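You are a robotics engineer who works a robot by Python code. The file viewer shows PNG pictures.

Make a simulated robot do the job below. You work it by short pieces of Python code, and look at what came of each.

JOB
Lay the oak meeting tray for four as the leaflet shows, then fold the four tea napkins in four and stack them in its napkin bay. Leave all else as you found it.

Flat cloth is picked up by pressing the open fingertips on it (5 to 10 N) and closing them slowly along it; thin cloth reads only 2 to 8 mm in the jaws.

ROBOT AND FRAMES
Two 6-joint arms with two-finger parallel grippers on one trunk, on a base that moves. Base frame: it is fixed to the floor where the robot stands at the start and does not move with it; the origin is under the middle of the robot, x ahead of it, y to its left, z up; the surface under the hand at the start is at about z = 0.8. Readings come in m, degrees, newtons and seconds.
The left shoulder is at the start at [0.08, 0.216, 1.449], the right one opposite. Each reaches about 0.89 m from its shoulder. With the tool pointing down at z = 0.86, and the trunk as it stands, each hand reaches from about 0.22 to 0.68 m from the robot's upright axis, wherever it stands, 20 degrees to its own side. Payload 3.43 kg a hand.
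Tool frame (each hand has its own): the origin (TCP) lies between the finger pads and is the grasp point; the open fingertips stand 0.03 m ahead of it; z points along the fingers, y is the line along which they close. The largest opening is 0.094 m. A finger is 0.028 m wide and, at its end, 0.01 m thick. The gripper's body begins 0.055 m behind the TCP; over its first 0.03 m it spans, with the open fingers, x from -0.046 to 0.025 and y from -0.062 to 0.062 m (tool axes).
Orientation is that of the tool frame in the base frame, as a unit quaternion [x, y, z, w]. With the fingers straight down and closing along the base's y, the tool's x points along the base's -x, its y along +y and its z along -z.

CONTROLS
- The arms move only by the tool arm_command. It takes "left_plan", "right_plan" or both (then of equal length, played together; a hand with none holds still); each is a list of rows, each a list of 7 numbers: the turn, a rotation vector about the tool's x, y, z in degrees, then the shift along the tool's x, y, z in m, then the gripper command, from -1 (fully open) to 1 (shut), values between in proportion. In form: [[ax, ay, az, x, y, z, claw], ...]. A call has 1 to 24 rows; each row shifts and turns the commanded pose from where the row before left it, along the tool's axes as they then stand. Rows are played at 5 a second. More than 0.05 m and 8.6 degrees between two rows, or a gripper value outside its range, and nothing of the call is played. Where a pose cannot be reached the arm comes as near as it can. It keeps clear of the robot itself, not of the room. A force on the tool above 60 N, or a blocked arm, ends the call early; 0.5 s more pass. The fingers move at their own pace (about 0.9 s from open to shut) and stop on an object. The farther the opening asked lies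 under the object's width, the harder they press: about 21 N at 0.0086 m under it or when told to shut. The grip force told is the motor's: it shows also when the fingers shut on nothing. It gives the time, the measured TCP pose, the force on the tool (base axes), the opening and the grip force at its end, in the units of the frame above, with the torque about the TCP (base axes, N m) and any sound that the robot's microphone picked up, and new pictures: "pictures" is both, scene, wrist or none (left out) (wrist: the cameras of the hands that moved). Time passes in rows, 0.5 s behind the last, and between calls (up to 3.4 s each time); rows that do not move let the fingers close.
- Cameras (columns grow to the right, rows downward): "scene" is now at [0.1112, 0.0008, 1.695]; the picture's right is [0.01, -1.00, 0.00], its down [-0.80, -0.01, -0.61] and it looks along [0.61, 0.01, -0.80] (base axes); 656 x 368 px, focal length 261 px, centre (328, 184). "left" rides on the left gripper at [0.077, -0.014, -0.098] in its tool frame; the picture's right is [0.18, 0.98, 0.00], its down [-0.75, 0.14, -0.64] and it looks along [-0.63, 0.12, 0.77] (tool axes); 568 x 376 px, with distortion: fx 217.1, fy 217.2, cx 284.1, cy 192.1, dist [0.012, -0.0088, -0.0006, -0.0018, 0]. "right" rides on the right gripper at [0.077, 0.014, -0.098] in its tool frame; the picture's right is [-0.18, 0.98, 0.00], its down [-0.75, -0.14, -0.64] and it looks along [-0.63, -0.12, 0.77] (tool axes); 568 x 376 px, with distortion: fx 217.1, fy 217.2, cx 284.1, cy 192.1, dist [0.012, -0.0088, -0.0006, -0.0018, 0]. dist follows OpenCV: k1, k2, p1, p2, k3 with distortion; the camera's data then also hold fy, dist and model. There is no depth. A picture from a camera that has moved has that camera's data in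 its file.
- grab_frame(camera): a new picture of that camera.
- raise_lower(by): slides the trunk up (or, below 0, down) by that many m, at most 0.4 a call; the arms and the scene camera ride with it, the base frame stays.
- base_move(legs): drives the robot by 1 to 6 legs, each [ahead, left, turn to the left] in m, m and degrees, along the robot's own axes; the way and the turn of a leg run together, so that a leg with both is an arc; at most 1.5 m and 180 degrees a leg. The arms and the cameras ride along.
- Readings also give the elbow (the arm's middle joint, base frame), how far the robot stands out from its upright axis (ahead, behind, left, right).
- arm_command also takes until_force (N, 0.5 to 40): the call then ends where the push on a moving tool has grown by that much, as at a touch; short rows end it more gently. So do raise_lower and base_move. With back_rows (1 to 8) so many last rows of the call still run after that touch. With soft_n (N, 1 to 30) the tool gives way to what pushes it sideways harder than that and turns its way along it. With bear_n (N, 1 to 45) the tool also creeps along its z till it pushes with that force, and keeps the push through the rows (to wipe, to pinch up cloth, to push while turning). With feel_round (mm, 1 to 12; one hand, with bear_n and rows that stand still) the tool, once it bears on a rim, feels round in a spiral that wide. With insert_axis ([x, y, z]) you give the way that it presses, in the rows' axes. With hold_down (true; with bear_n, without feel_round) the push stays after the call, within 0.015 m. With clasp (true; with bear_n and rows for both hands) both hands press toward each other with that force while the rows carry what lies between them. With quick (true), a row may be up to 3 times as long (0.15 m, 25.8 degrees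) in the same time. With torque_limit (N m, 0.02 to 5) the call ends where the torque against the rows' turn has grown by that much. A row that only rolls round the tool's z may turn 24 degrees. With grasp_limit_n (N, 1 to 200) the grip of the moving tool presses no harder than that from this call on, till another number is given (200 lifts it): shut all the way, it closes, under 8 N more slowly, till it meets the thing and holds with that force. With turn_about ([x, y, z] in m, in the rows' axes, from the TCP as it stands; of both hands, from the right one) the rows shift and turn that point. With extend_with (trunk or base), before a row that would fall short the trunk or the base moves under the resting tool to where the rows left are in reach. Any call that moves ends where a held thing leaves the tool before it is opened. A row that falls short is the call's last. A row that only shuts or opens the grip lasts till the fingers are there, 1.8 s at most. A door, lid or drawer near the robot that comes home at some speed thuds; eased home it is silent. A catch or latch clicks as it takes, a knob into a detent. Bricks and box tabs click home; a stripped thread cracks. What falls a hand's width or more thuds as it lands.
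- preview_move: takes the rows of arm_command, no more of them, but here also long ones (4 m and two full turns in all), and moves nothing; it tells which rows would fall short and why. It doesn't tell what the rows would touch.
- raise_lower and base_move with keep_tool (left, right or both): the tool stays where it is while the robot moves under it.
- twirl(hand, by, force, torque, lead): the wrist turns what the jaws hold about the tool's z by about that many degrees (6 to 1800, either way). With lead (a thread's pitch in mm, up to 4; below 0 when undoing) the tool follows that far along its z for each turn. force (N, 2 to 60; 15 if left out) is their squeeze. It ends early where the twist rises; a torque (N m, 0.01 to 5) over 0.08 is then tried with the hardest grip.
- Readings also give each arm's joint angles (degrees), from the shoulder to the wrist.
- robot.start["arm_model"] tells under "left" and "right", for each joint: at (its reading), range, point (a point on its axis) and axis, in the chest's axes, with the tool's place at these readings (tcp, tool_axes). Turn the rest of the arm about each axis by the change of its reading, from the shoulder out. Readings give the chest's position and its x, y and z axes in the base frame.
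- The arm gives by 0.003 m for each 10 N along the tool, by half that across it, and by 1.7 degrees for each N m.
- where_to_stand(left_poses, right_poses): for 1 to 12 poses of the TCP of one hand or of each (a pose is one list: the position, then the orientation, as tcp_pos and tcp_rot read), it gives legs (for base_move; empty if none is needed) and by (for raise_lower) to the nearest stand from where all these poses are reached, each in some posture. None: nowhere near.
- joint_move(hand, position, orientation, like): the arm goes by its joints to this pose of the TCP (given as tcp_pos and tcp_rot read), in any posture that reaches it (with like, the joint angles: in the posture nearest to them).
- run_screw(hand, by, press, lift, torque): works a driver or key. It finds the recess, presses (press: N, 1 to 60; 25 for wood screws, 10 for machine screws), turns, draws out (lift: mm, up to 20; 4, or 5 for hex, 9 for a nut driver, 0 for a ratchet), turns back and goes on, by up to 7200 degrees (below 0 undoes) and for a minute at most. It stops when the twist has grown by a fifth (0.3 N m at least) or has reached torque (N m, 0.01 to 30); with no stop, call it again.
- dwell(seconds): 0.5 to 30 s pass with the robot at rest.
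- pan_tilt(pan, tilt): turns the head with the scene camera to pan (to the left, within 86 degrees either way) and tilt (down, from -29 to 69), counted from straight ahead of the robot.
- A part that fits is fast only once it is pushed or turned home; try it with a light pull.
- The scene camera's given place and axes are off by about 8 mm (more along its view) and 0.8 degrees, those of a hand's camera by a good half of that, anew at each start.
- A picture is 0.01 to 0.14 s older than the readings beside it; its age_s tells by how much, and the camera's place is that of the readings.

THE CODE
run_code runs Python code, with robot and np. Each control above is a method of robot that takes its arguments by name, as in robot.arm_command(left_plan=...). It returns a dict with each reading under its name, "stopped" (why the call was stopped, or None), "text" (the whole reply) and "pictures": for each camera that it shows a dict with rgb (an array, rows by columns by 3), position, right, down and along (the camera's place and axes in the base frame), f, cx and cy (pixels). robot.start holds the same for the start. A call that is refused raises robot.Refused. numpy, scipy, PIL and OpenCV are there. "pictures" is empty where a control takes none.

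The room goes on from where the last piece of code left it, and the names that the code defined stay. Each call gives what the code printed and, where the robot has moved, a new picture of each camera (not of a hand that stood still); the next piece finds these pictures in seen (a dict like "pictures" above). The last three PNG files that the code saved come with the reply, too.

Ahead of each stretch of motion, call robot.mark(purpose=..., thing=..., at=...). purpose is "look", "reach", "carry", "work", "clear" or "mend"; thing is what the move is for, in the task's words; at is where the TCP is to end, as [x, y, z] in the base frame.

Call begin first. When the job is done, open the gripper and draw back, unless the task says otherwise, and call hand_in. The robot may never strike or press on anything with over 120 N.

Request:
begin()

```text
The code runs in /workdir/runs/start0.
time_s: 0.0
left_tcp_pos: [0.4449, 0.2876, 0.966]
left_tcp_rot: [0.001, 1.0, 0.001, 0.0]
left_force: [0.0, 0.0, 0.0]
left_moment: [0.0, 0.0, 0.0]
left_gripper_width: 0.0941
left_finger_force: 0.0
left_joint angles: [11.1, 4.0, 0.0, 107.4, 0.0, -111.4, -11.2]
left_elbow: [0.141, 0.228, 1.09]
right_tcp_pos: [0.5662, -0.1929, 1.0177]
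right_tcp_rot: [0.001, 1.0, 0.0, 0.0]
right_force: [0.0, 0.0, 0.0]
right_moment: [0.0, 0.0, 0.0]
right_gripper_width: 0.0941
right_finger_force: 0.1
right_joint angles: [-2.7, 23.8, 0.0, 89.4, 0.0, -113.2, 2.8]
right_elbow: [0.26, -0.207, 1.132]
trunk travel left (down, up): [-0.78, 0.06]
robot x, y, heading: [-0.0028, 0.0009, -0.0]
stands out: [0.61, 0.33, 0.35, 0.3]
chest position: [0.0003, 0.0, 1.4486]
chest axes: [[1.0, 0.0, -0.0002], [0.0, 1.0, 0.0], [0.0002, 0.0, 1.0]]
head pan, tilt: [0.5, 52.6]
at 0 s; pictures: scene, right, left
```

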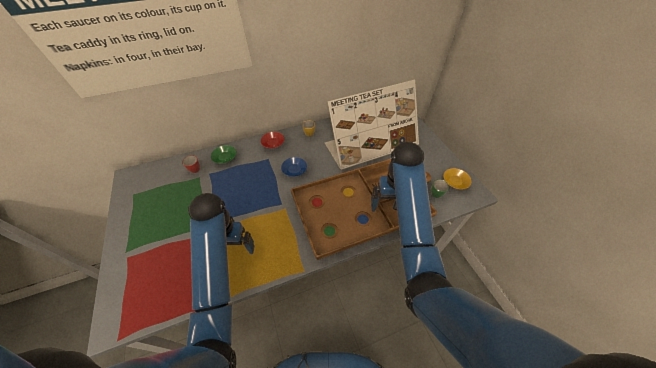

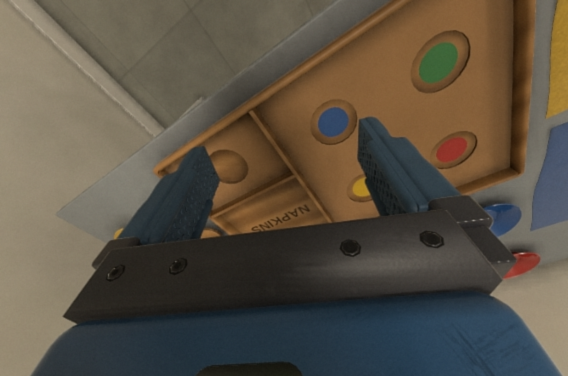

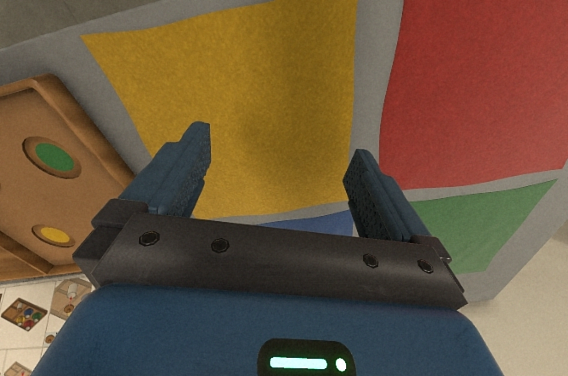

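```python
from PIL import Image
import cv2, os
print(robot.start.keys())
print(robot.start['arm_model'])
P=robot.start['pictures']
for k,v in P.items():
    print(k,{a:b for a,b in v.items() if a!='rgb'})
def crop(p,box,s,name):
    im=Image.fromarray(p['rgb'] if isinstance(p,dict) else p).crop(box)
    im=im.resize((int(im.width*s),int(im.height*s)),Image.BICUBIC); im.save(name)
crop(P['scene'],(310,70,500,220),6,'a.png')
crop(P['scene'],(0,0,656,368),2.5,'b.png')
```

```text
dict_keys(['stopped', 'text', 'time_s', 'left_tcp_pos', 'left_tcp_rot', 'left_force', 'left_moment', 'left_gripper_width', 'left_finger_force', 'left_joint angles', 'left_elbow', 'right_tcp_pos', 'right_tcp_rot', 'right_force', 'right_moment', 'right_gripper_width', 'right_finger_force', 'right_joint angles', 'right_elbow', 'trunk travel left (down, up)', 'robot x, y, heading', 'stands out', 'chest position', 'chest axes', 'head pan, tilt', 'pictures', 'arm_model'])
{'left': {'at': [11.14, 4.04, 0.0, 107.36, -0.05, -111.36, -11.22], 'range': [[-107.0, 107.0], [-66.0, 124.0], [0.0, 0.0], [2.0, 147.0], [-164.0, 164.0], [-115.0, 115.0], [-172.0, 172.0]], 'point': [[0.0797, 0.2156, 0.1021], [0.0797, 0.2156, 0.0002], [0.0872, 0.2171, -0.1082], [0.141, 0.2277, -0.3587], [0.2471, 0.2485, -0.3561], [0.4443, 0.2874, -0.2773], [0.4444, 0.2874, -0.3473]], 'axis': [[-0.0002, 0.0, 1.0], [0.1931, -0.9812, 0.0], [0.0, 0.0, 0.0], [0.1931, -0.9812, 0.0], [-0.9135, -0.1798, -0.3649], [0.1935, -0.9811, -0.0008], [-0.0006, -0.0009, 1.0]], 'slides': [False, False, False, False, False, False, False], 'tcp': [0.4445, 0.2876, -0.4823], 'tool_axes': [[-1.0, 0.0011, -0.0006], [0.0011, 1.0, 0.0009], [0.0006, 0.0009, -1.0]]}, 'right': {'at': [-2.67, 23.79, 0.0, 89.4, -0.01, -113.21, 2.78], 'range': [[-107.0, 107.0], [-66.0,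 124.0], [0.0, 0.0], [2.0, 147.0], [-164.0, 164.0], [-115.0, 115.0], [-172.0, 172.0]], 'point': [[0.0797, -0.2157, 0.1021], [0.0797, -0.2157, 0.0002], [0.1235, -0.2136, -0.0993], [0.2596, -0.2073, -0.3165], [0.3675, -0.2022, -0.3104], [0.5657, -0.193, -0.2254], [0.5657, -0.193, -0.2954]], 'axis': [[0.0002, 0.0, -1.0], [0.0466, -0.9989, 0.0], [0.0, 0.0, 0.0], [0.0466, -0.9989, 0.0], [0.9181, 0.0429, 0.394], [0.0466, -0.9989, 0.0001], [-0.0001, -0.0001, -1.0]], 'slides': [False, False, False, False, False, False, False], 'tcp': [0.5657, -0.193, -0.4304], 'tool_axes': [[-1.0, 0.0019, 0.0001], [0.0019, 1.0, -0.0001], [-0.0001, -0.0001, -1.0]]}}
scene {'position': array([1.112e-01, 8.000e-04, 1.695e+00]), 'right': array([ 0.0094, -1.    ,  0.    ]), 'down': array([-0.795 , -0.0075, -0.6066]), 'along': array([ 0.6065,  0.0057, -0.795 ]), 'f': 260.8, 'cx': 328.0, 'cy': 184.0, 'age_s': 0.023}
right {'position': array([ 0.49  , -0.1786,  1.1159]), 'right': array([1.865e-01, 9.825e-01, 4.000e-04]), 'down': array([ 0.7534, -0.1433,  0.6417]), 'along': array([ 0.6305, -0.1194, -0.7669]), 'f': 217.1, 'cx': 284.1, 'cy': 192.1, 'fy': 217.2, 'dist': array([ 0.012 , -0.0088, -0.0006, -0.0018,  0.    ]), 'model': 'radial', 'age_s': 0.022}
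left {'position': array([0.368 , 0.2733, 1.0635]), 'right': array([-0.1821,  0.9833,  0.0011]), 'down': array([0.7537, 0.1388, 0.6424]), 'along': array([ 0.6315,  0.1177, -0.7664]), 'f': 217.1, 'cx': 284.1, 'cy': 192.1, 'fy': 217.2, 'dist': array([ 0.012 , -0.0088, -0.0006, -0.0018,  0.    ]), 'model': 'radial', 'age_s': 0.034}
at 0 s; pictures: a.png, b.png
```

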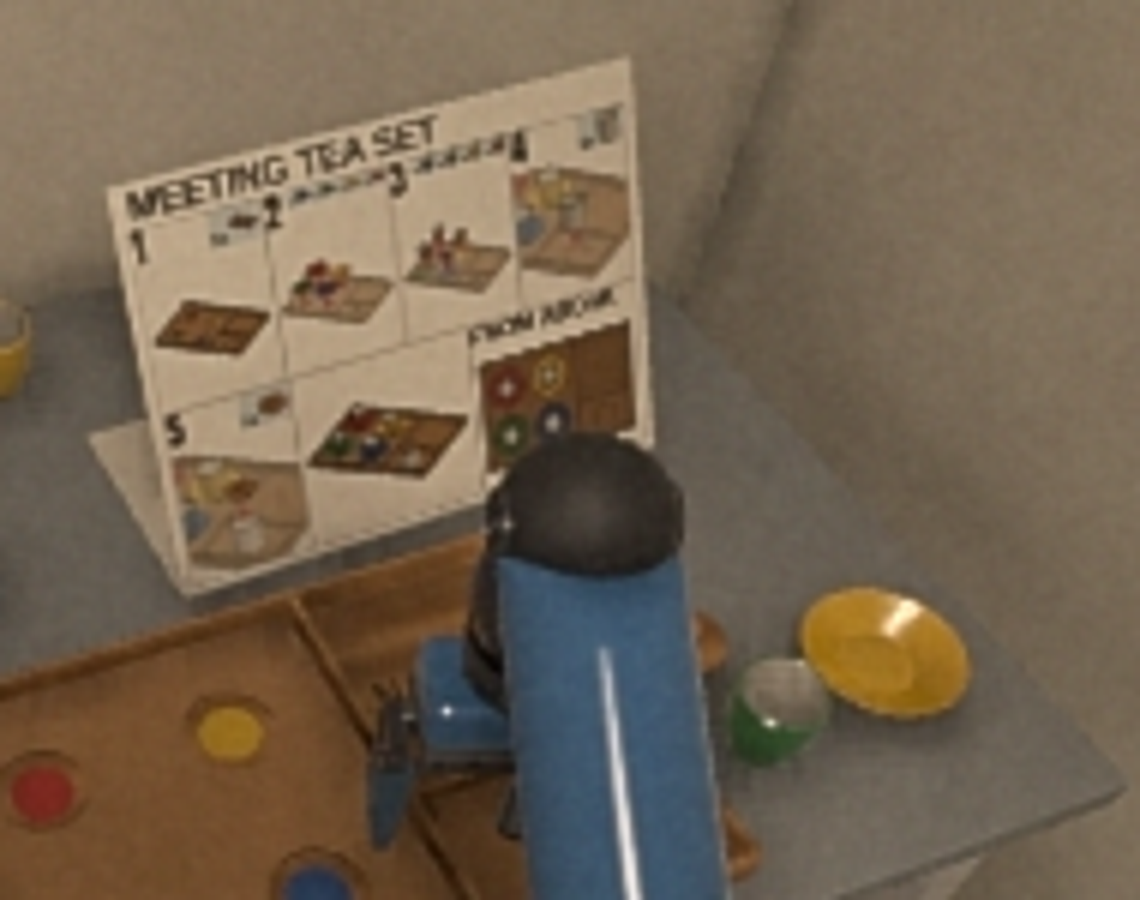

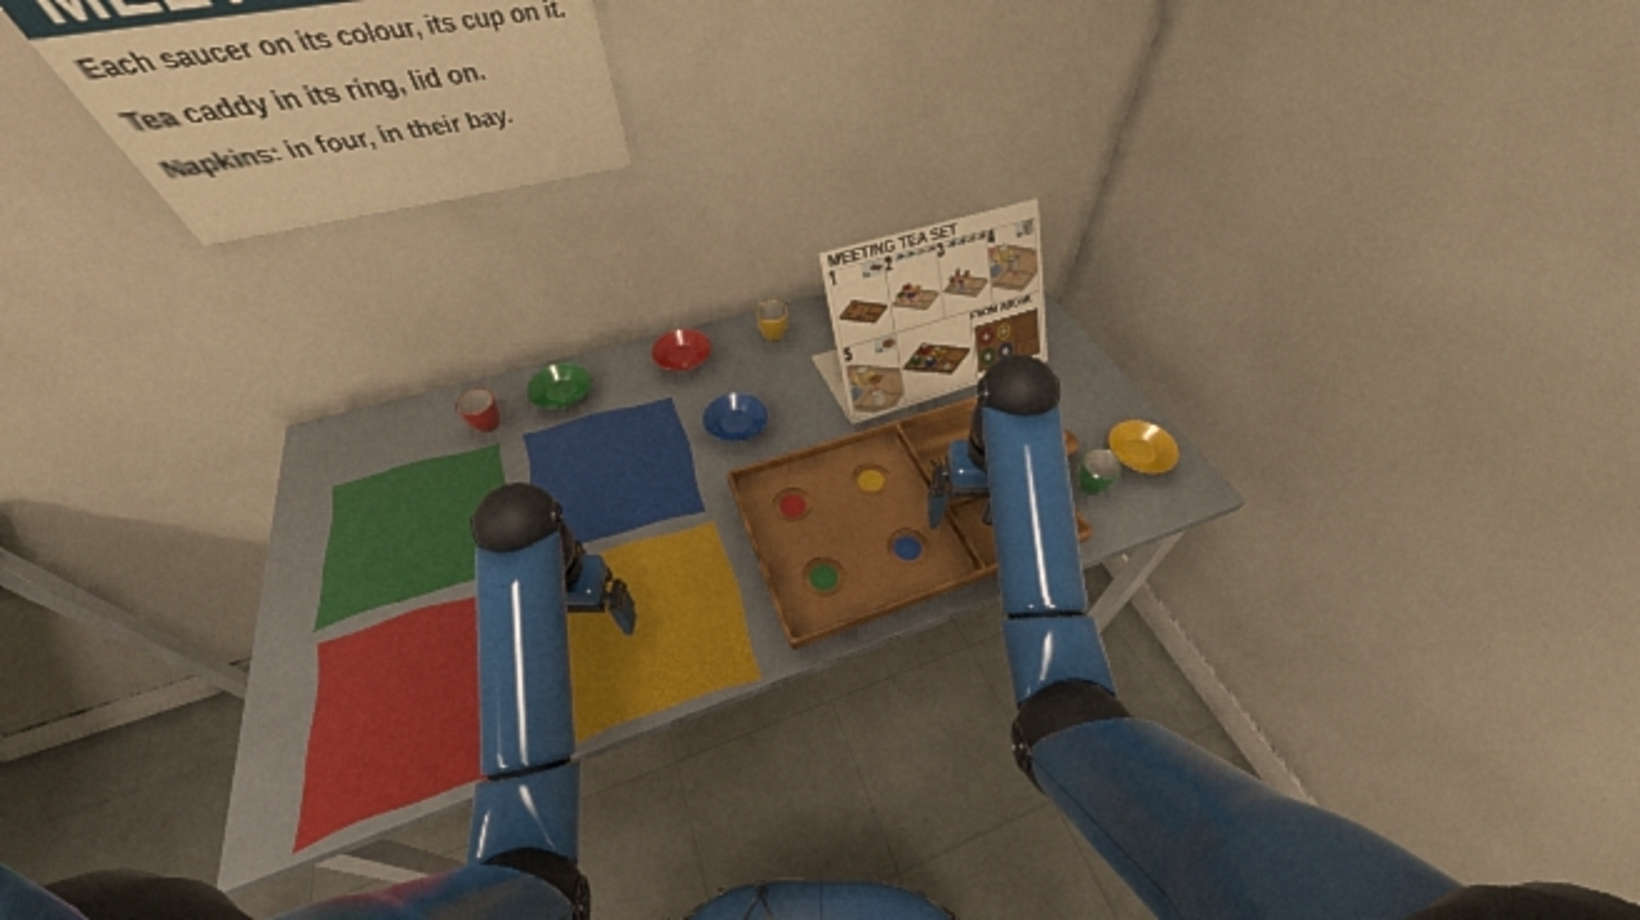

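```python
from scipy.spatial.transform import Rotation as Rot
def camK(p):
    return np.array([[p['f'],0,p['cx']],[0,p.get('fy',p['f']),p['cy']],[0,0,1.]])
def camR(p):
    M=np.array([p['right'],p['down'],p['along']],float)
    u,s,vt=np.linalg.svd(M); return u@vt
def ray(p,u,v):
    pt=np.array([[[u,v]]],float)
    d=np.array(p['dist'],float) if 'dist' in p else np.zeros(5)
    xy=cv2.undistortPoints(pt,camK(p),d)[0,0]
    r=camR(p).T@np.array([xy[0],xy[1],1.]); return r/np.linalg.norm(r)
def bp(p,u,v,z=0.8):
    r=ray(p,u,v); o=np.array(p['position']); return o+r*(z-o[2])/r[2]
def proj(p,X):
    X=np.atleast_2d(np.array(X,float))
    c=(X-np.array(p['position']))@camR(p).T
    x=c[:,0]/c[:,2]; y=c[:,1]/c[:,2]
    if 'dist' in p:
        k1,k2,p1,p2,k3=p['dist']; r2=x*x+y*y
        r2=np.minimum(r2,4)
        f=1+k1*r2+k2*r2**2+k3*r2**3
        x,y=x*f+2*p1*x*y+p2*(r2+2*x*x), y*f+p1*(r2+2*y*y)+2*p2*x*y
    o=np.stack([p['f']*x+p['cx'],p.get('fy',p['f'])*y+p['cy']],1)
    o[c[:,2]<=0]=-1e4
    return o
def avg(cam,n=6):
    ps=[robot.grab_frame(camera=cam)['pictures'][cam] for i in range(n)]
    q=dict(ps[-1]); q['rgb']=np.mean([p['rgb'].astype(float) for p in ps],0).round().astype(np.uint8); return q
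def topview(p,xr,yr,z=0.8,res=0.001,name=None,grid=0.05,gain=1.0):
    xs=np.arange(xr[1],xr[0],-res); ys=np.arange(yr[1],yr[0],-res)
    X,Y=np.meshgrid(xs,ys,indexing='ij')
    uv=proj(p,np.stack([X.ravel(),Y.ravel(),np.full(X.size,z)],1)).astype(np.float32)
    im=cv2.remap(p['rgb'],uv[:,0].reshape(X.shape),uv[:,1].reshape(X.shape),cv2.INTER_CUBIC)
    im=np.clip(im*gain,0,255).astype(np.uint8)
    if grid:
        for x in np.arange(np.ceil(xr[0]/grid)*grid,xr[1],grid):
            r=int(round((xr[1]-x)/res))
            cv2.putText(im,'%.2f'%x,(0,r-2),0,0.4,(255,255,255),1)
            for y in np.arange(np.ceil(yr[0]/grid)*grid,yr[1],grid):
                c=int(round((yr[1]-y)/res))
                cv2.drawMarker(im,(c,r),(255,255,255),cv2.MARKER_CROSS,5,1)
        for y in np.arange(np.ceil(yr[0]/grid)*grid,yr[1],grid):
            c=int(round((yr[1]-y)/res)); cv2.putText(im,'%.2f'%y,(c-14,10),0,0.4,(255,255,255),1)
    if name: Image.fromarray(im).save(name)
    return im
S0=avg('scene',10)
topview(S0,(0.1,1.2),(-0.9,0.9),name='a.png',grid=0.1,res=0.0012,gain=1.3);
crop(S0,(320,70,430,180),10,'b.png')
for n,uv in dict(TLfar=(115,171),TLnear=(87,357),TRnear=(497,202),TRfar=(425,119)).items(): print(n,bp(S0,*uv))
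```

```text
TLfar [0.85838374 0.96362196 0.8       ]
TLnear [0.16389207 0.69202347 0.8       ]
TRnear [ 0.70770454 -0.68662779  0.8       ]
TRfar [ 1.23464007 -0.50567464  0.8       ]
at 0 s; pictures: a.png, b.png
```

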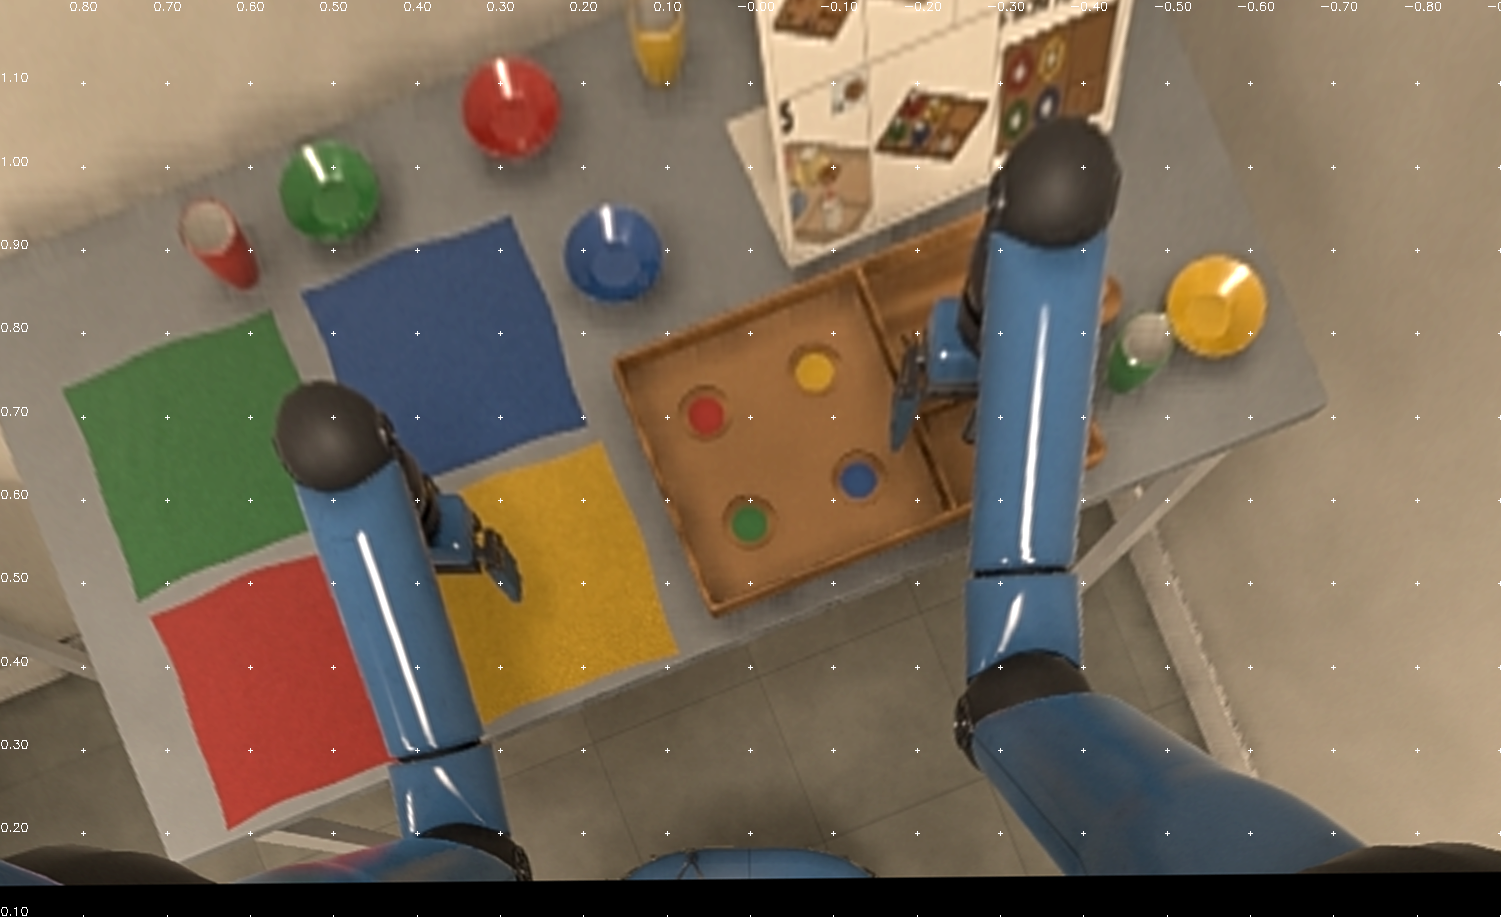

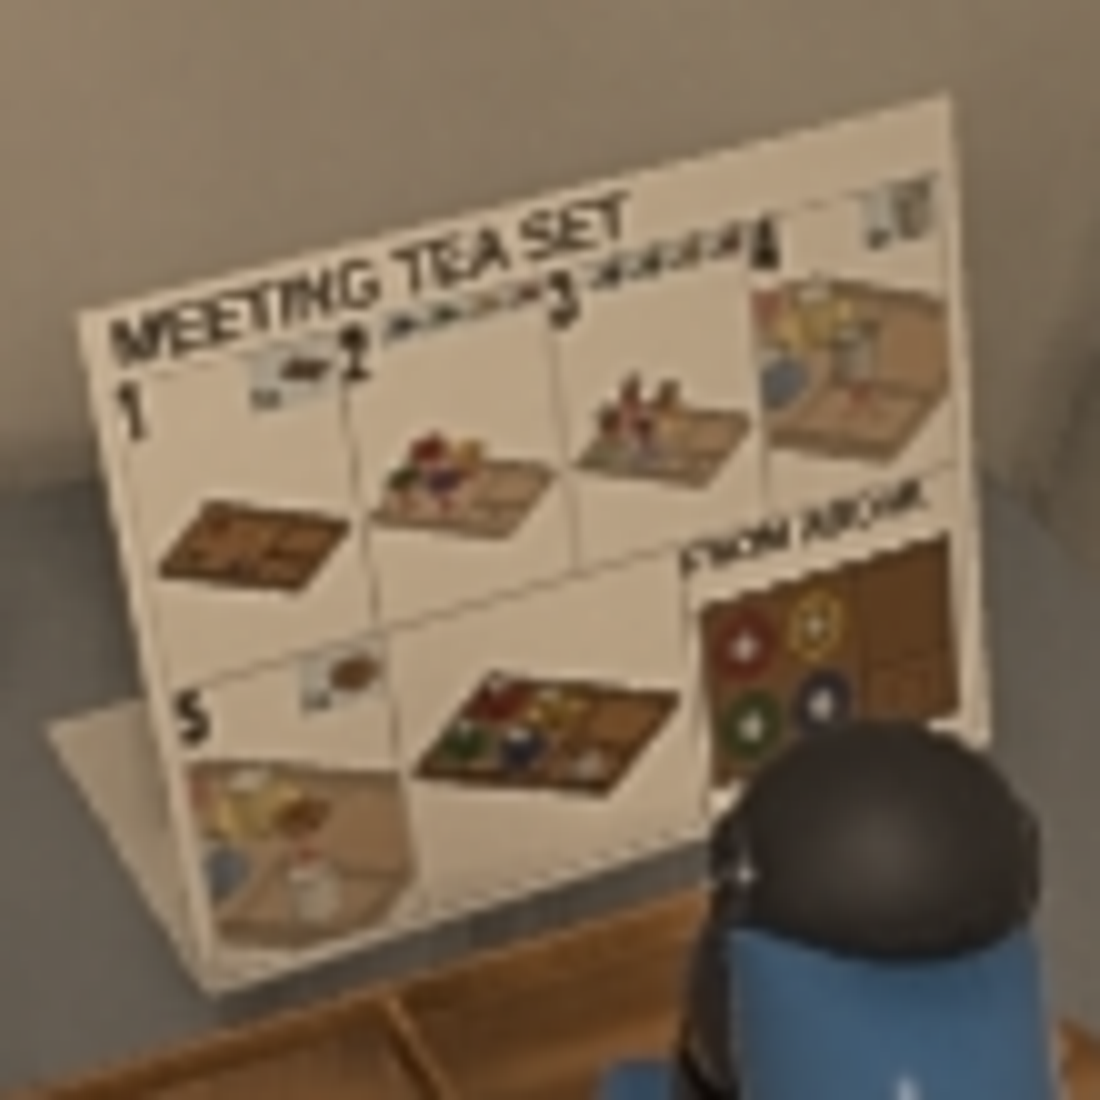

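```python
import time
crop(S0,(175,110,325,185),9,'a.png')
crop(S0,(400,150,500,230),10,'b.png')
R0=avg('right',6); L0=avg('left',6)
crop(R0,(0,0,568,376),2.5,'c.png')
def Rdown(yaw):  # fingers straight down; yaw 0: tool x = -base x
    return Rot.from_euler('z',yaw,degrees=True)*Rot.from_quat([0,1,0,0])
q=list(Rdown(21.5).as_quat())
for pos in ([1.11,0.11,0.86],[0.865,0.605,0.86]):
    r=robot.where_to_stand(left_poses=[pos+q]); print(r['text'])
```

```text
legs: [[0.3, 0.0, 0.0], [0.0, 0.0, -60.0]]
by: -0.2
legs: [[0.15, 0.3, 0.0], [0.0, 0.0, -30.0]]
by: -0.2
at 0 s; pictures: scene, a.png, b.png, c.png
```

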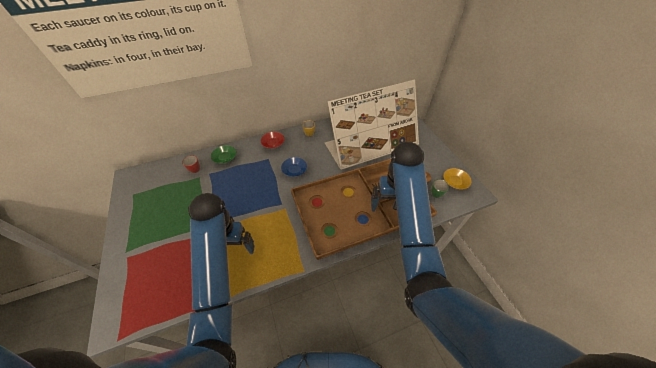

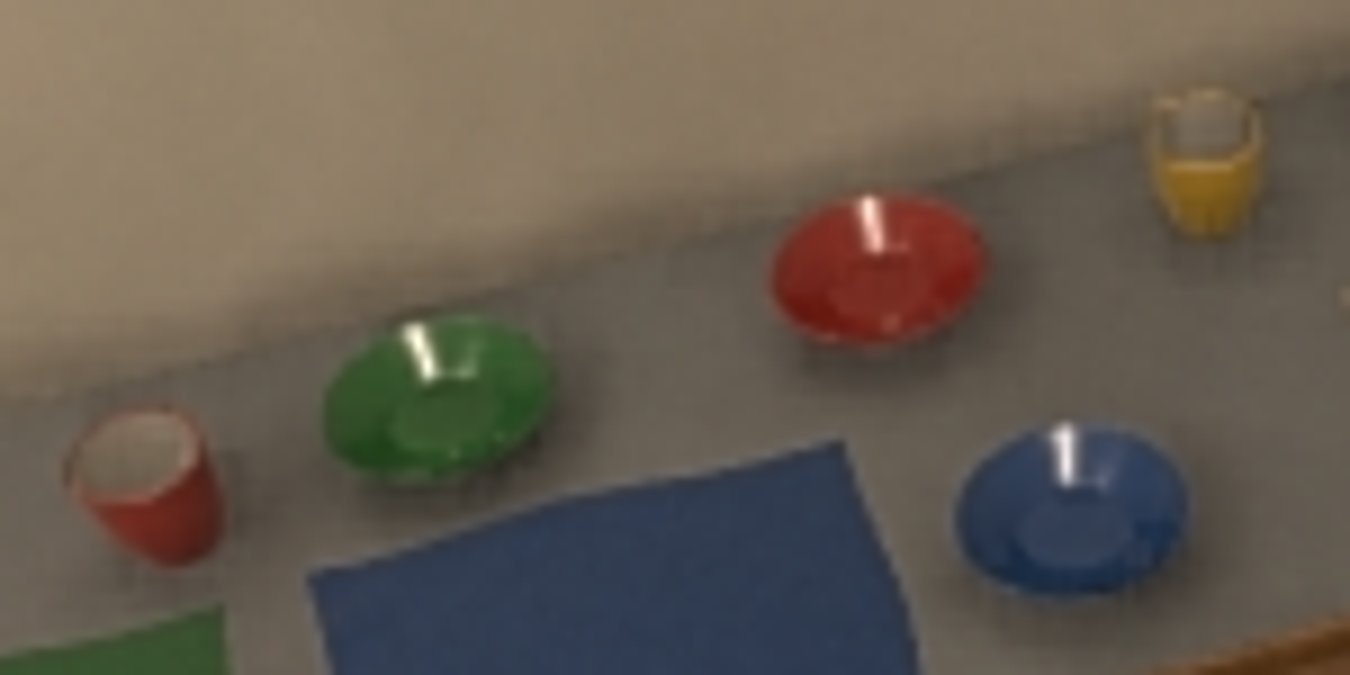

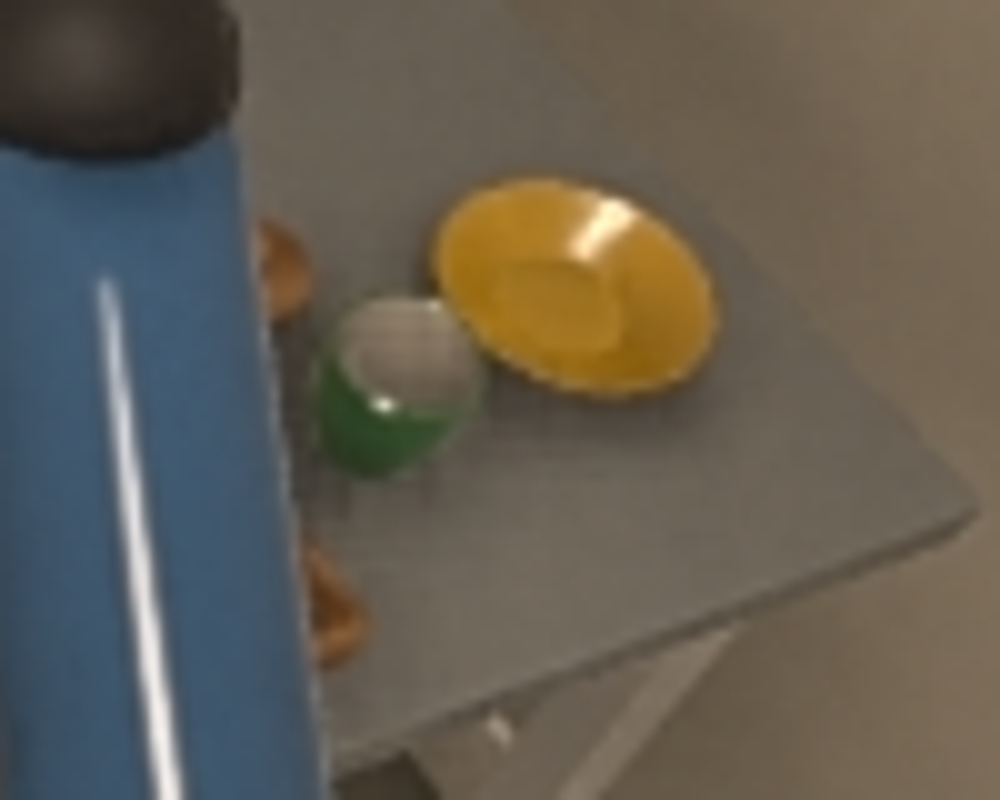

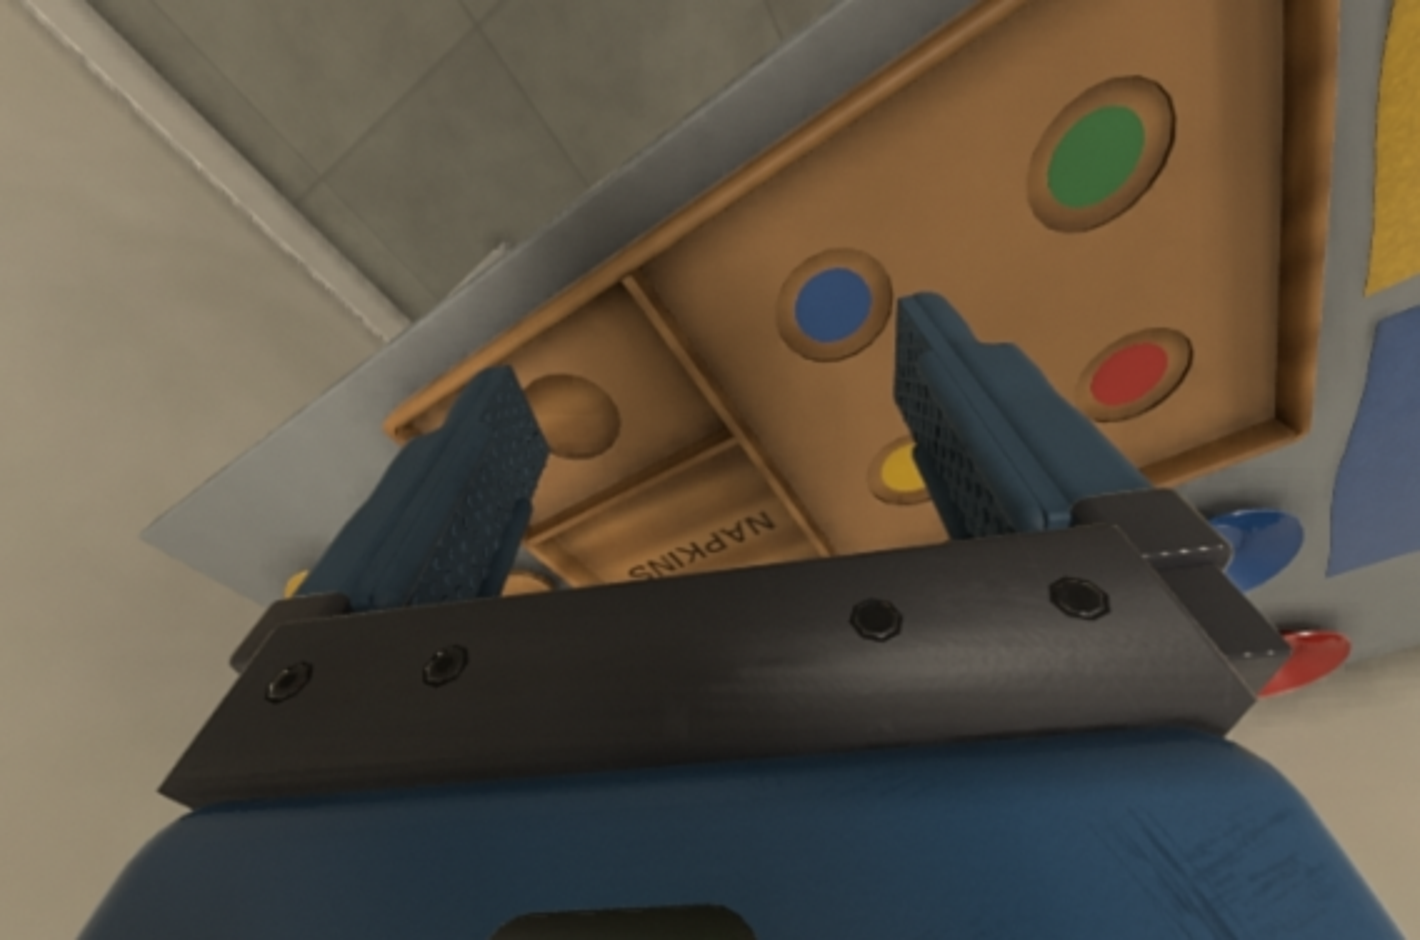

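```python
robot.mark(purpose="look",thing="room between the robot and the table",at=[0.445,0.288,0.966])
r=robot.pan_tilt(pan=0,tilt=69)
print(r['text'])
S1=avg('scene',5)
print({a:b for a,b in S1.items() if a!='rgb'})
crop(S1,(0,0,656,368),2.5,'a.png')
```

```text
time_s: 1.2
left_tcp_pos: [0.4448, 0.2876, 0.966]
left_tcp_rot: [0.001, 1.0, 0.001, 0.0]
left_force: [0.1, 0.0, 0.1]
left_moment: [0.0, 0.01, 0.0]
left_gripper_width: 0.0941
left_finger_force: 0.1
left_joint angles: [11.1, 4.0, 0.0, 107.4, -0.1, -111.4, -11.2]
left_elbow: [0.141, 0.228, 1.09]
right_tcp_pos: [0.5661, -0.1929, 1.0178]
right_tcp_rot: [0.001, 1.0, 0.0, 0.0]
right_force: [-0.1, 0.1, 0.0]
right_moment: [-0.02, -0.02, 0.0]
right_gripper_width: 0.0941
right_finger_force: 0.1
right_joint angles: [-2.7, 23.8, 0.0, 89.4, 0.0, -113.2, 2.8]
right_elbow: [0.26, -0.207, 1.132]
trunk travel left (down, up): [-0.78, 0.06]
robot x, y, heading: [-0.0028, 0.0009, -0.0]
stands out: [0.61, 0.33, 0.35, 0.3]
chest position: [0.0002, 0.0, 1.4486]
chest axes: [[1.0, 0.0, -0.0001], [0.0, 1.0, 0.0], [0.0001, 0.0, 1.0]]
head pan, tilt: [-0.1, 68.7]
{'position': array([ 0.09  , -0.    ,  1.6752]), 'right': array([-9.e-04, -1.e+00,  0.e+00]), 'down': array([-9.319e-01,  9.000e-04, -3.626e-01]), 'along': array([ 3.626e-01, -4.000e-04, -9.319e-01]), 'f': 260.8, 'cx': 328.0, 'cy': 184.0, 'age_s': 0.047}
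at 1 s; pictures: scene, a.png
```

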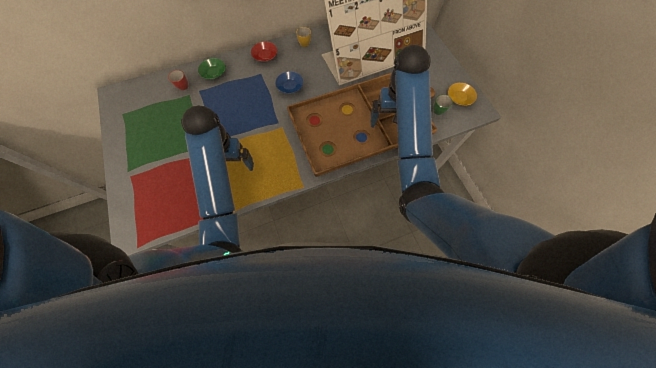

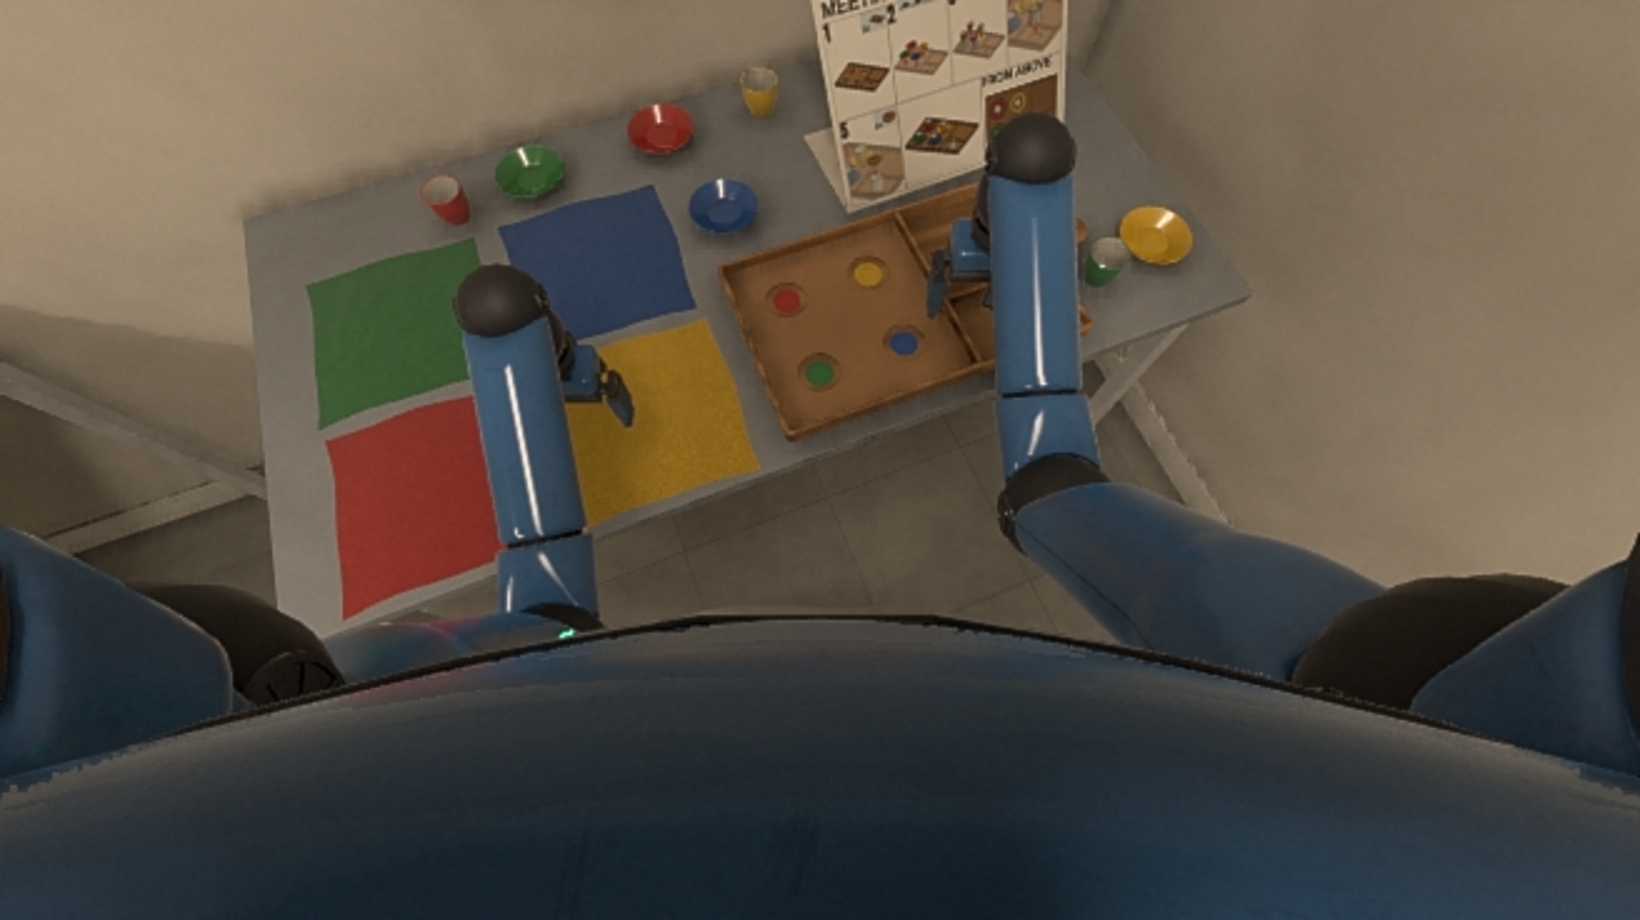

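```python
TH=np.radians(21.5)
def T2B(u,v,z=None):
    x=u*np.cos(TH)-v*np.sin(TH); y=u*np.sin(TH)+v*np.cos(TH)
    return np.array([x,y]) if z is None else np.array([x,y,z])
def B2T(p):
    p=np.array(p,float); o=p.copy()
    o[...,0]=p[...,0]*np.cos(TH)+p[...,1]*np.sin(TH); o[...,1]=-p[...,0]*np.sin(TH)+p[...,1]*np.cos(TH); return o
for u,v in [(1.08,-0.1),(1.12,-0.1),(1.08,-0.3),(1.08,0.1)]:
    r=robot.where_to_stand(left_poses=[list(T2B(u,v,0.86))+q]); print(u,v,r['text'])
    r=robot.where_to_stand(left_poses=[list(T2B(u,v+.1,0.86))+q],right_poses=[list(T2B(u,v-.1,0.86))+q]); print('  both',r['text'])
AM=robot.start['arm_model']
def fk(h,qd,full=False):
    m=AM[h]; R=np.eye(3); t=np.zeros(3); pts=[]
    for i in range(7):
        a=np.array(m['axis'][i]); p=np.array(m['point'][i]); pts.append(R@p+t)
        if not a.any(): continue
        Ri=Rot.from_rotvec(a/np.linalg.norm(a)*np.radians(qd[i]-m['at'][i])).as_matrix()
        t=R@(p-Ri@p)+t; R=R@Ri
    P=R@np.array(m['tcp'])+t; A=R@np.array(m['tool_axes']).T
    return (P,A,np.array(pts)) if full else (P,A)
for h in ('left','right'):
    P_,A_,pts=fk(h,[0]*7,True); print(P_.round(3),A_.round(2),pts.round(3))
```

```text
1.08 -0.1 legs: [[0.3, 0.0, 0.0], [0.0, 0.0, -60.0]]
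by: -0.2
  both legs: None
by: None
1.12 -0.1 legs: [[0.3, 0.0, 0.0], [0.0, 0.0, -60.0]]
by: -0.3
  both legs: None
by: None
1.08 -0.3 legs: [[0.3, 0.0, 0.0], [0.0, 0.0, -60.0]]
by: -0.2
  both legs: None
by: None
1.08 0.1 legs: [[0.225, 0.075, 0.0], [0.0, 0.0, -30.0]]
by: -0.3
  both legs: None
by: None
[ 0.08   0.216 -0.885] [[-1.  0.  0.]
 [ 0.  1.  0.]
 [-0.  0. -1.]] [[ 0.08   0.216  0.102]
 [ 0.08   0.216  0.   ]
 [ 0.08   0.216 -0.108]
 [ 0.117  0.216 -0.362]
 [ 0.08   0.216 -0.464]
 [ 0.08   0.216 -0.68 ]
 [ 0.08   0.216 -0.75 ]]
[ 0.08  -0.216 -0.885] [[-1.  0.  0.]
 [ 0.  1.  0.]
 [-0.  0. -1.]] [[ 0.08  -0.216  0.102]
 [ 0.08  -0.216  0.   ]
 [ 0.08  -0.216 -0.109]
 [ 0.117 -0.216 -0.362]
 [ 0.08  -0.216 -0.464]
 [ 0.08  -0.216 -0.68 ]
 [ 0.08  -0.216 -0.75 ]]
at 1 s; pictures: scene
```

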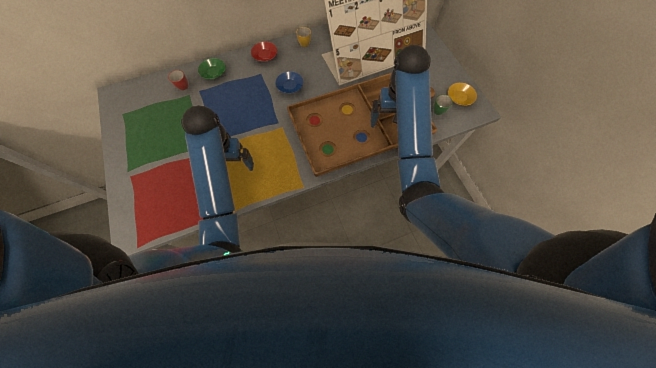

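```python
for u,v in [(0.9,-0.1),(0.95,-0.1),(1.0,-0.1),(1.03,-0.1),(0.95,0.2),(1.0,0.2),(0.95,-0.3),(1.0,-0.3)]:
    r=robot.where_to_stand(left_poses=[list(T2B(u,v+.2,0.86))+q],right_poses=[list(T2B(u,v-.2,0.86))+q]); 
    L=r['legs']
    print(u,v,L,r['by'], None if not L else B2T(L[0][:2]).round(3))
```

```text
0.9 -0.1 [[0.375, -0.15, 0.0], [0.0, 0.0, 15.0]] -0.2 [ 0.294 -0.277]
0.95 -0.1 None None None
1.0 -0.1 None None None
1.03 -0.1 None None None
0.95 0.2 [[0.225, 0.225, 0.0], [0.0, 0.0, 15.0]] -0.2 [0.292 0.127]
1.0 0.2 None None None
0.95 -0.3 [[0.375, -0.15, 0.0], [0.0, 0.0, 15.0]] -0.2 [ 0.294 -0.277]
1.0 -0.3 None None None
at 1 s; pictures: scene
```

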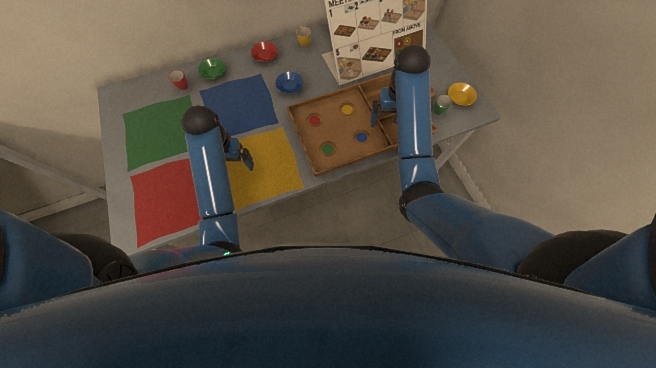

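```python
def Rz(d): return Rot.from_euler('z',d,degrees=True).as_matrix()
def Ry(d): return Rot.from_euler('y',d,degrees=True).as_matrix()
def Rx(d): return Rot.from_euler('x',d,degrees=True).as_matrix()
LIM=np.array(AM['left']['range'])
L1=np.hypot(0.037,0.362); L2=np.hypot(0.037,0.318); A1=np.degrees(np.arctan2(0.037,0.362)); A2=np.degrees(np.arctan2(-0.037,0.318))
def ik(h,p,R,stand):
    """stand=(x,y,heading,chest z). returns list of (q, margin, elbow world)"""
    Rc=Rz(stand[2]); c=np.array([stand[0],stand[1],stand[3]])
    pc=Rc.T@(np.array(p)-c); Rt=Rc.T@R; s=1 if h=='left' else -1
    sh=np.array([0.0797,0.2156*s,0]); W=pc-0.205*Rt[:,2]-sh
    out=[]
    for back in (0,1):
        yaw=np.degrees(np.arctan2(W[1],W[0])); rr=np.hypot(W[0],W[1])
        if back: yaw=(yaw+360)%360-180; rr=-rr
        d=np.hypot(rr,W[2])
        if d>L1+L2: continue
        e=np.degrees(np.arccos(np.clip((d*d-L1*L1-L2*L2)/(2*L1*L2),-1,1)))
        a=np.degrees(np.arctan2(rr,-W[2])-np.arctan2(L2*np.sin(np.radians(e)),L1+L2*np.cos(np.radians(e))))
        q2=a-A1; q4=e+A1-A2
        Rf=Rz(yaw)@Ry(-(q2+q4))
        M=Rf.T@Rt@np.diag([-1,1,-1.])
        # M = Rz(s*q5) Ry(-q6) Rz(s*q7)
        for sg in (1,-1):
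            b=sg*np.arccos(np.clip(M[2,2],-1,1))
            a5=np.arctan2(sg*M[1,2],sg*M[0,2]); a7=np.arctan2(sg*M[2,1],-sg*M[2,0])
            qq=np.array([s*yaw,q2,0,q4,s*np.degrees(a5),-np.degrees(b),s*np.degrees(a7)])
            mg=np.minimum(qq-LIM[:,0],LIM[:,1]-qq); mg[2]=99
            el=sh+Rz(yaw)@np.array([L1*np.sin(np.radians(a)),0,-L1*np.cos(np.radians(a))])
            out.append((qq,min(mg.min(),e-8),c+Rc@el))
    return sorted(out,key=lambda t:-t[1])
st=(0,0,0,1.4486)
for h in ('left','right'):
    R=Rot.from_quat(robot.start[h+'_tcp_rot']).as_matrix()
    print(ik(h,robot.start[h+'_tcp_pos'],R,st)[0])
    qq=[20,30,0,60,40,-50,70]; P_,A_=fk(h,qq)
    print([ (a.round(1),round(b)) for a,b,c in ik(h,P_+[0,0,1.4486],A_,st)][:2])
def Rsau(yaw,tilt,side):
    """tool points toward heading yaw (base deg), tilt from vertical; closing in the vertical plane; side=+1: camera on the left of the approach"""
    d=np.array([np.cos(np.radians(yaw)),np.sin(np.radians(yaw)),0]); t=np.radians(tilt)
    z=d*np.sin(t)+np.array([0,0,-np.cos(t)]); x=side*np.array([-d[1],d[0],0]); return np.stack([x,np.cross(z,x),z],1)
def standT(u,v,rel,cz): 
    xy=T2B(u,v); return (xy[0],xy[1],21.5+rel,cz)
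def best(h,p,R,st):
    s=[a for a in ik(h,p,R,st) if a[0][5]<0]
    return s[0] if s else (None,-99,None)
sau={'y':(0.56,-0.81),'b':(0.87,-0.176),'r':(1.06,-0.125),'g':(1.05,0.11)}
wel={'y':(0.675,-0.347),'b':(0.534,-0.348),'r':(0.674,-0.208),'g':(0.533,-0.208)}
for stt in [(0.22,-0.35,0,1.25),(0.24,-0.3,-10,1.25),(0.22,-0.35,-15,1.28)]:
    st=standT(*stt); print(stt)
    for nm,D in (('pick',sau),('put',wel)):
      for k,(u,v) in D.items():
        h='right' if k=='y' else 'left'
        ok=[]
        for ya in range(-150,151,15):
            R=Rsau(21.5+ya,45,1); d=np.array([np.cos(np.radians(21.5+ya)),np.sin(np.radians(21.5+ya)),0])
            p=T2B(u,v,0.84)-d*0.062
            if max(best(h,p,Rsau(21.5+ya,45,s),st)[1] for s in (1,-1))>3: ok.append(ya)
        print(nm,k,h,ok)
```

```text
(array([  11.09103951,    4.03717626,    0.        ,  107.23601279,
         -0.12063189, -111.25098989,  -11.24937635]), np.float64(3.7490101098157), array([0.14092898, 0.2276027 , 1.09010321]))
[(array([ 20. ,  29.9,   0. ,  60.1,  40. , -50. ,  70. ]), 40), (array([  20. ,   29.9,    0. ,   60.1, -140. ,   50. , -110. ]), 24)]
(array([  -2.67147287,   23.79546466,    0.        ,   89.24271045,
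         -0.        , -113.03817512,    2.7860644 ]), np.float64(1.9618248836485463), array([ 0.25941634, -0.20721447,  1.13230153]))
[(array([ 20.,  30.,   0.,  60.,  40., -50.,  70.]), 40), (array([  20.,   30.,    0.,   60., -140.,   50., -110.]), 24)]
(0.22, -0.35, 0, 1.25)
pick y right [-105, -90, -75, -60, -45, -30, -15, 0, 15]
pick b left [-90, -75, -60, -45, -30, -15, 0, 15, 30, 45, 60, 75, 90]
pick r left [-30, -15, 0, 15, 30]
pick g left [-15, 0, 15, 30, 45]
put y right [-30, -15, 0, 15, 30, 45, 60, 75, 90]
put b left [-90, -75, -60, -45, -30, -15, 0]
put r left [-75, -60, -45, -30, -15, 0, 15, 30, 45]
put g left [-60, -45, 15]
(0.24, -0.3, -10, 1.25)
pick y right [-105, -90, -75, -60, -45, -30, -15, 0, 15]
pick b left [-120, -90, -75, -60, -45, -30, -15, 0, 15, 30, 45, 60, 75]
pick r left [-60, -45, -30, -15, 0, 15, 30, 45]
pick g left [-30, -15, 0, 15, 30, 45, 60]
put y right [-45, -30, -15, 0, 15, 30, 45, 60, 75, 90]
put b left [-105, -90, -75, -45, -30, -15, 0]
put r left [-75, -60, -45, -30, -15, 0, 15, 30]
put g left [-60, 0]
(0.22, -0.35, -15, 1.28)
pick y right [-105, -90, -75, -60, -45, -30, -15, 0, 15, 30]
pick b left [-105, -90, -75, -60, -45, -30, -15, 0, 15, 30, 45, 60, 75, 90, 105]
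pick r left [-45, -30, -15, 0, 15, 30, 45]
pick g left [-15, 0, 15, 30, 45, 60]
put y right [-60, -45, -30, -15, 0, 15, 30, 45, 60, 75, 90, 105, 120]
put b left [-90, -75, -60, -45, -30, -15, 0]
put r left [-60, -45, -30, -15, 0, 15, 30, 45]
put g left []
at 1 s; pictures: none, as the robot has not moved
```

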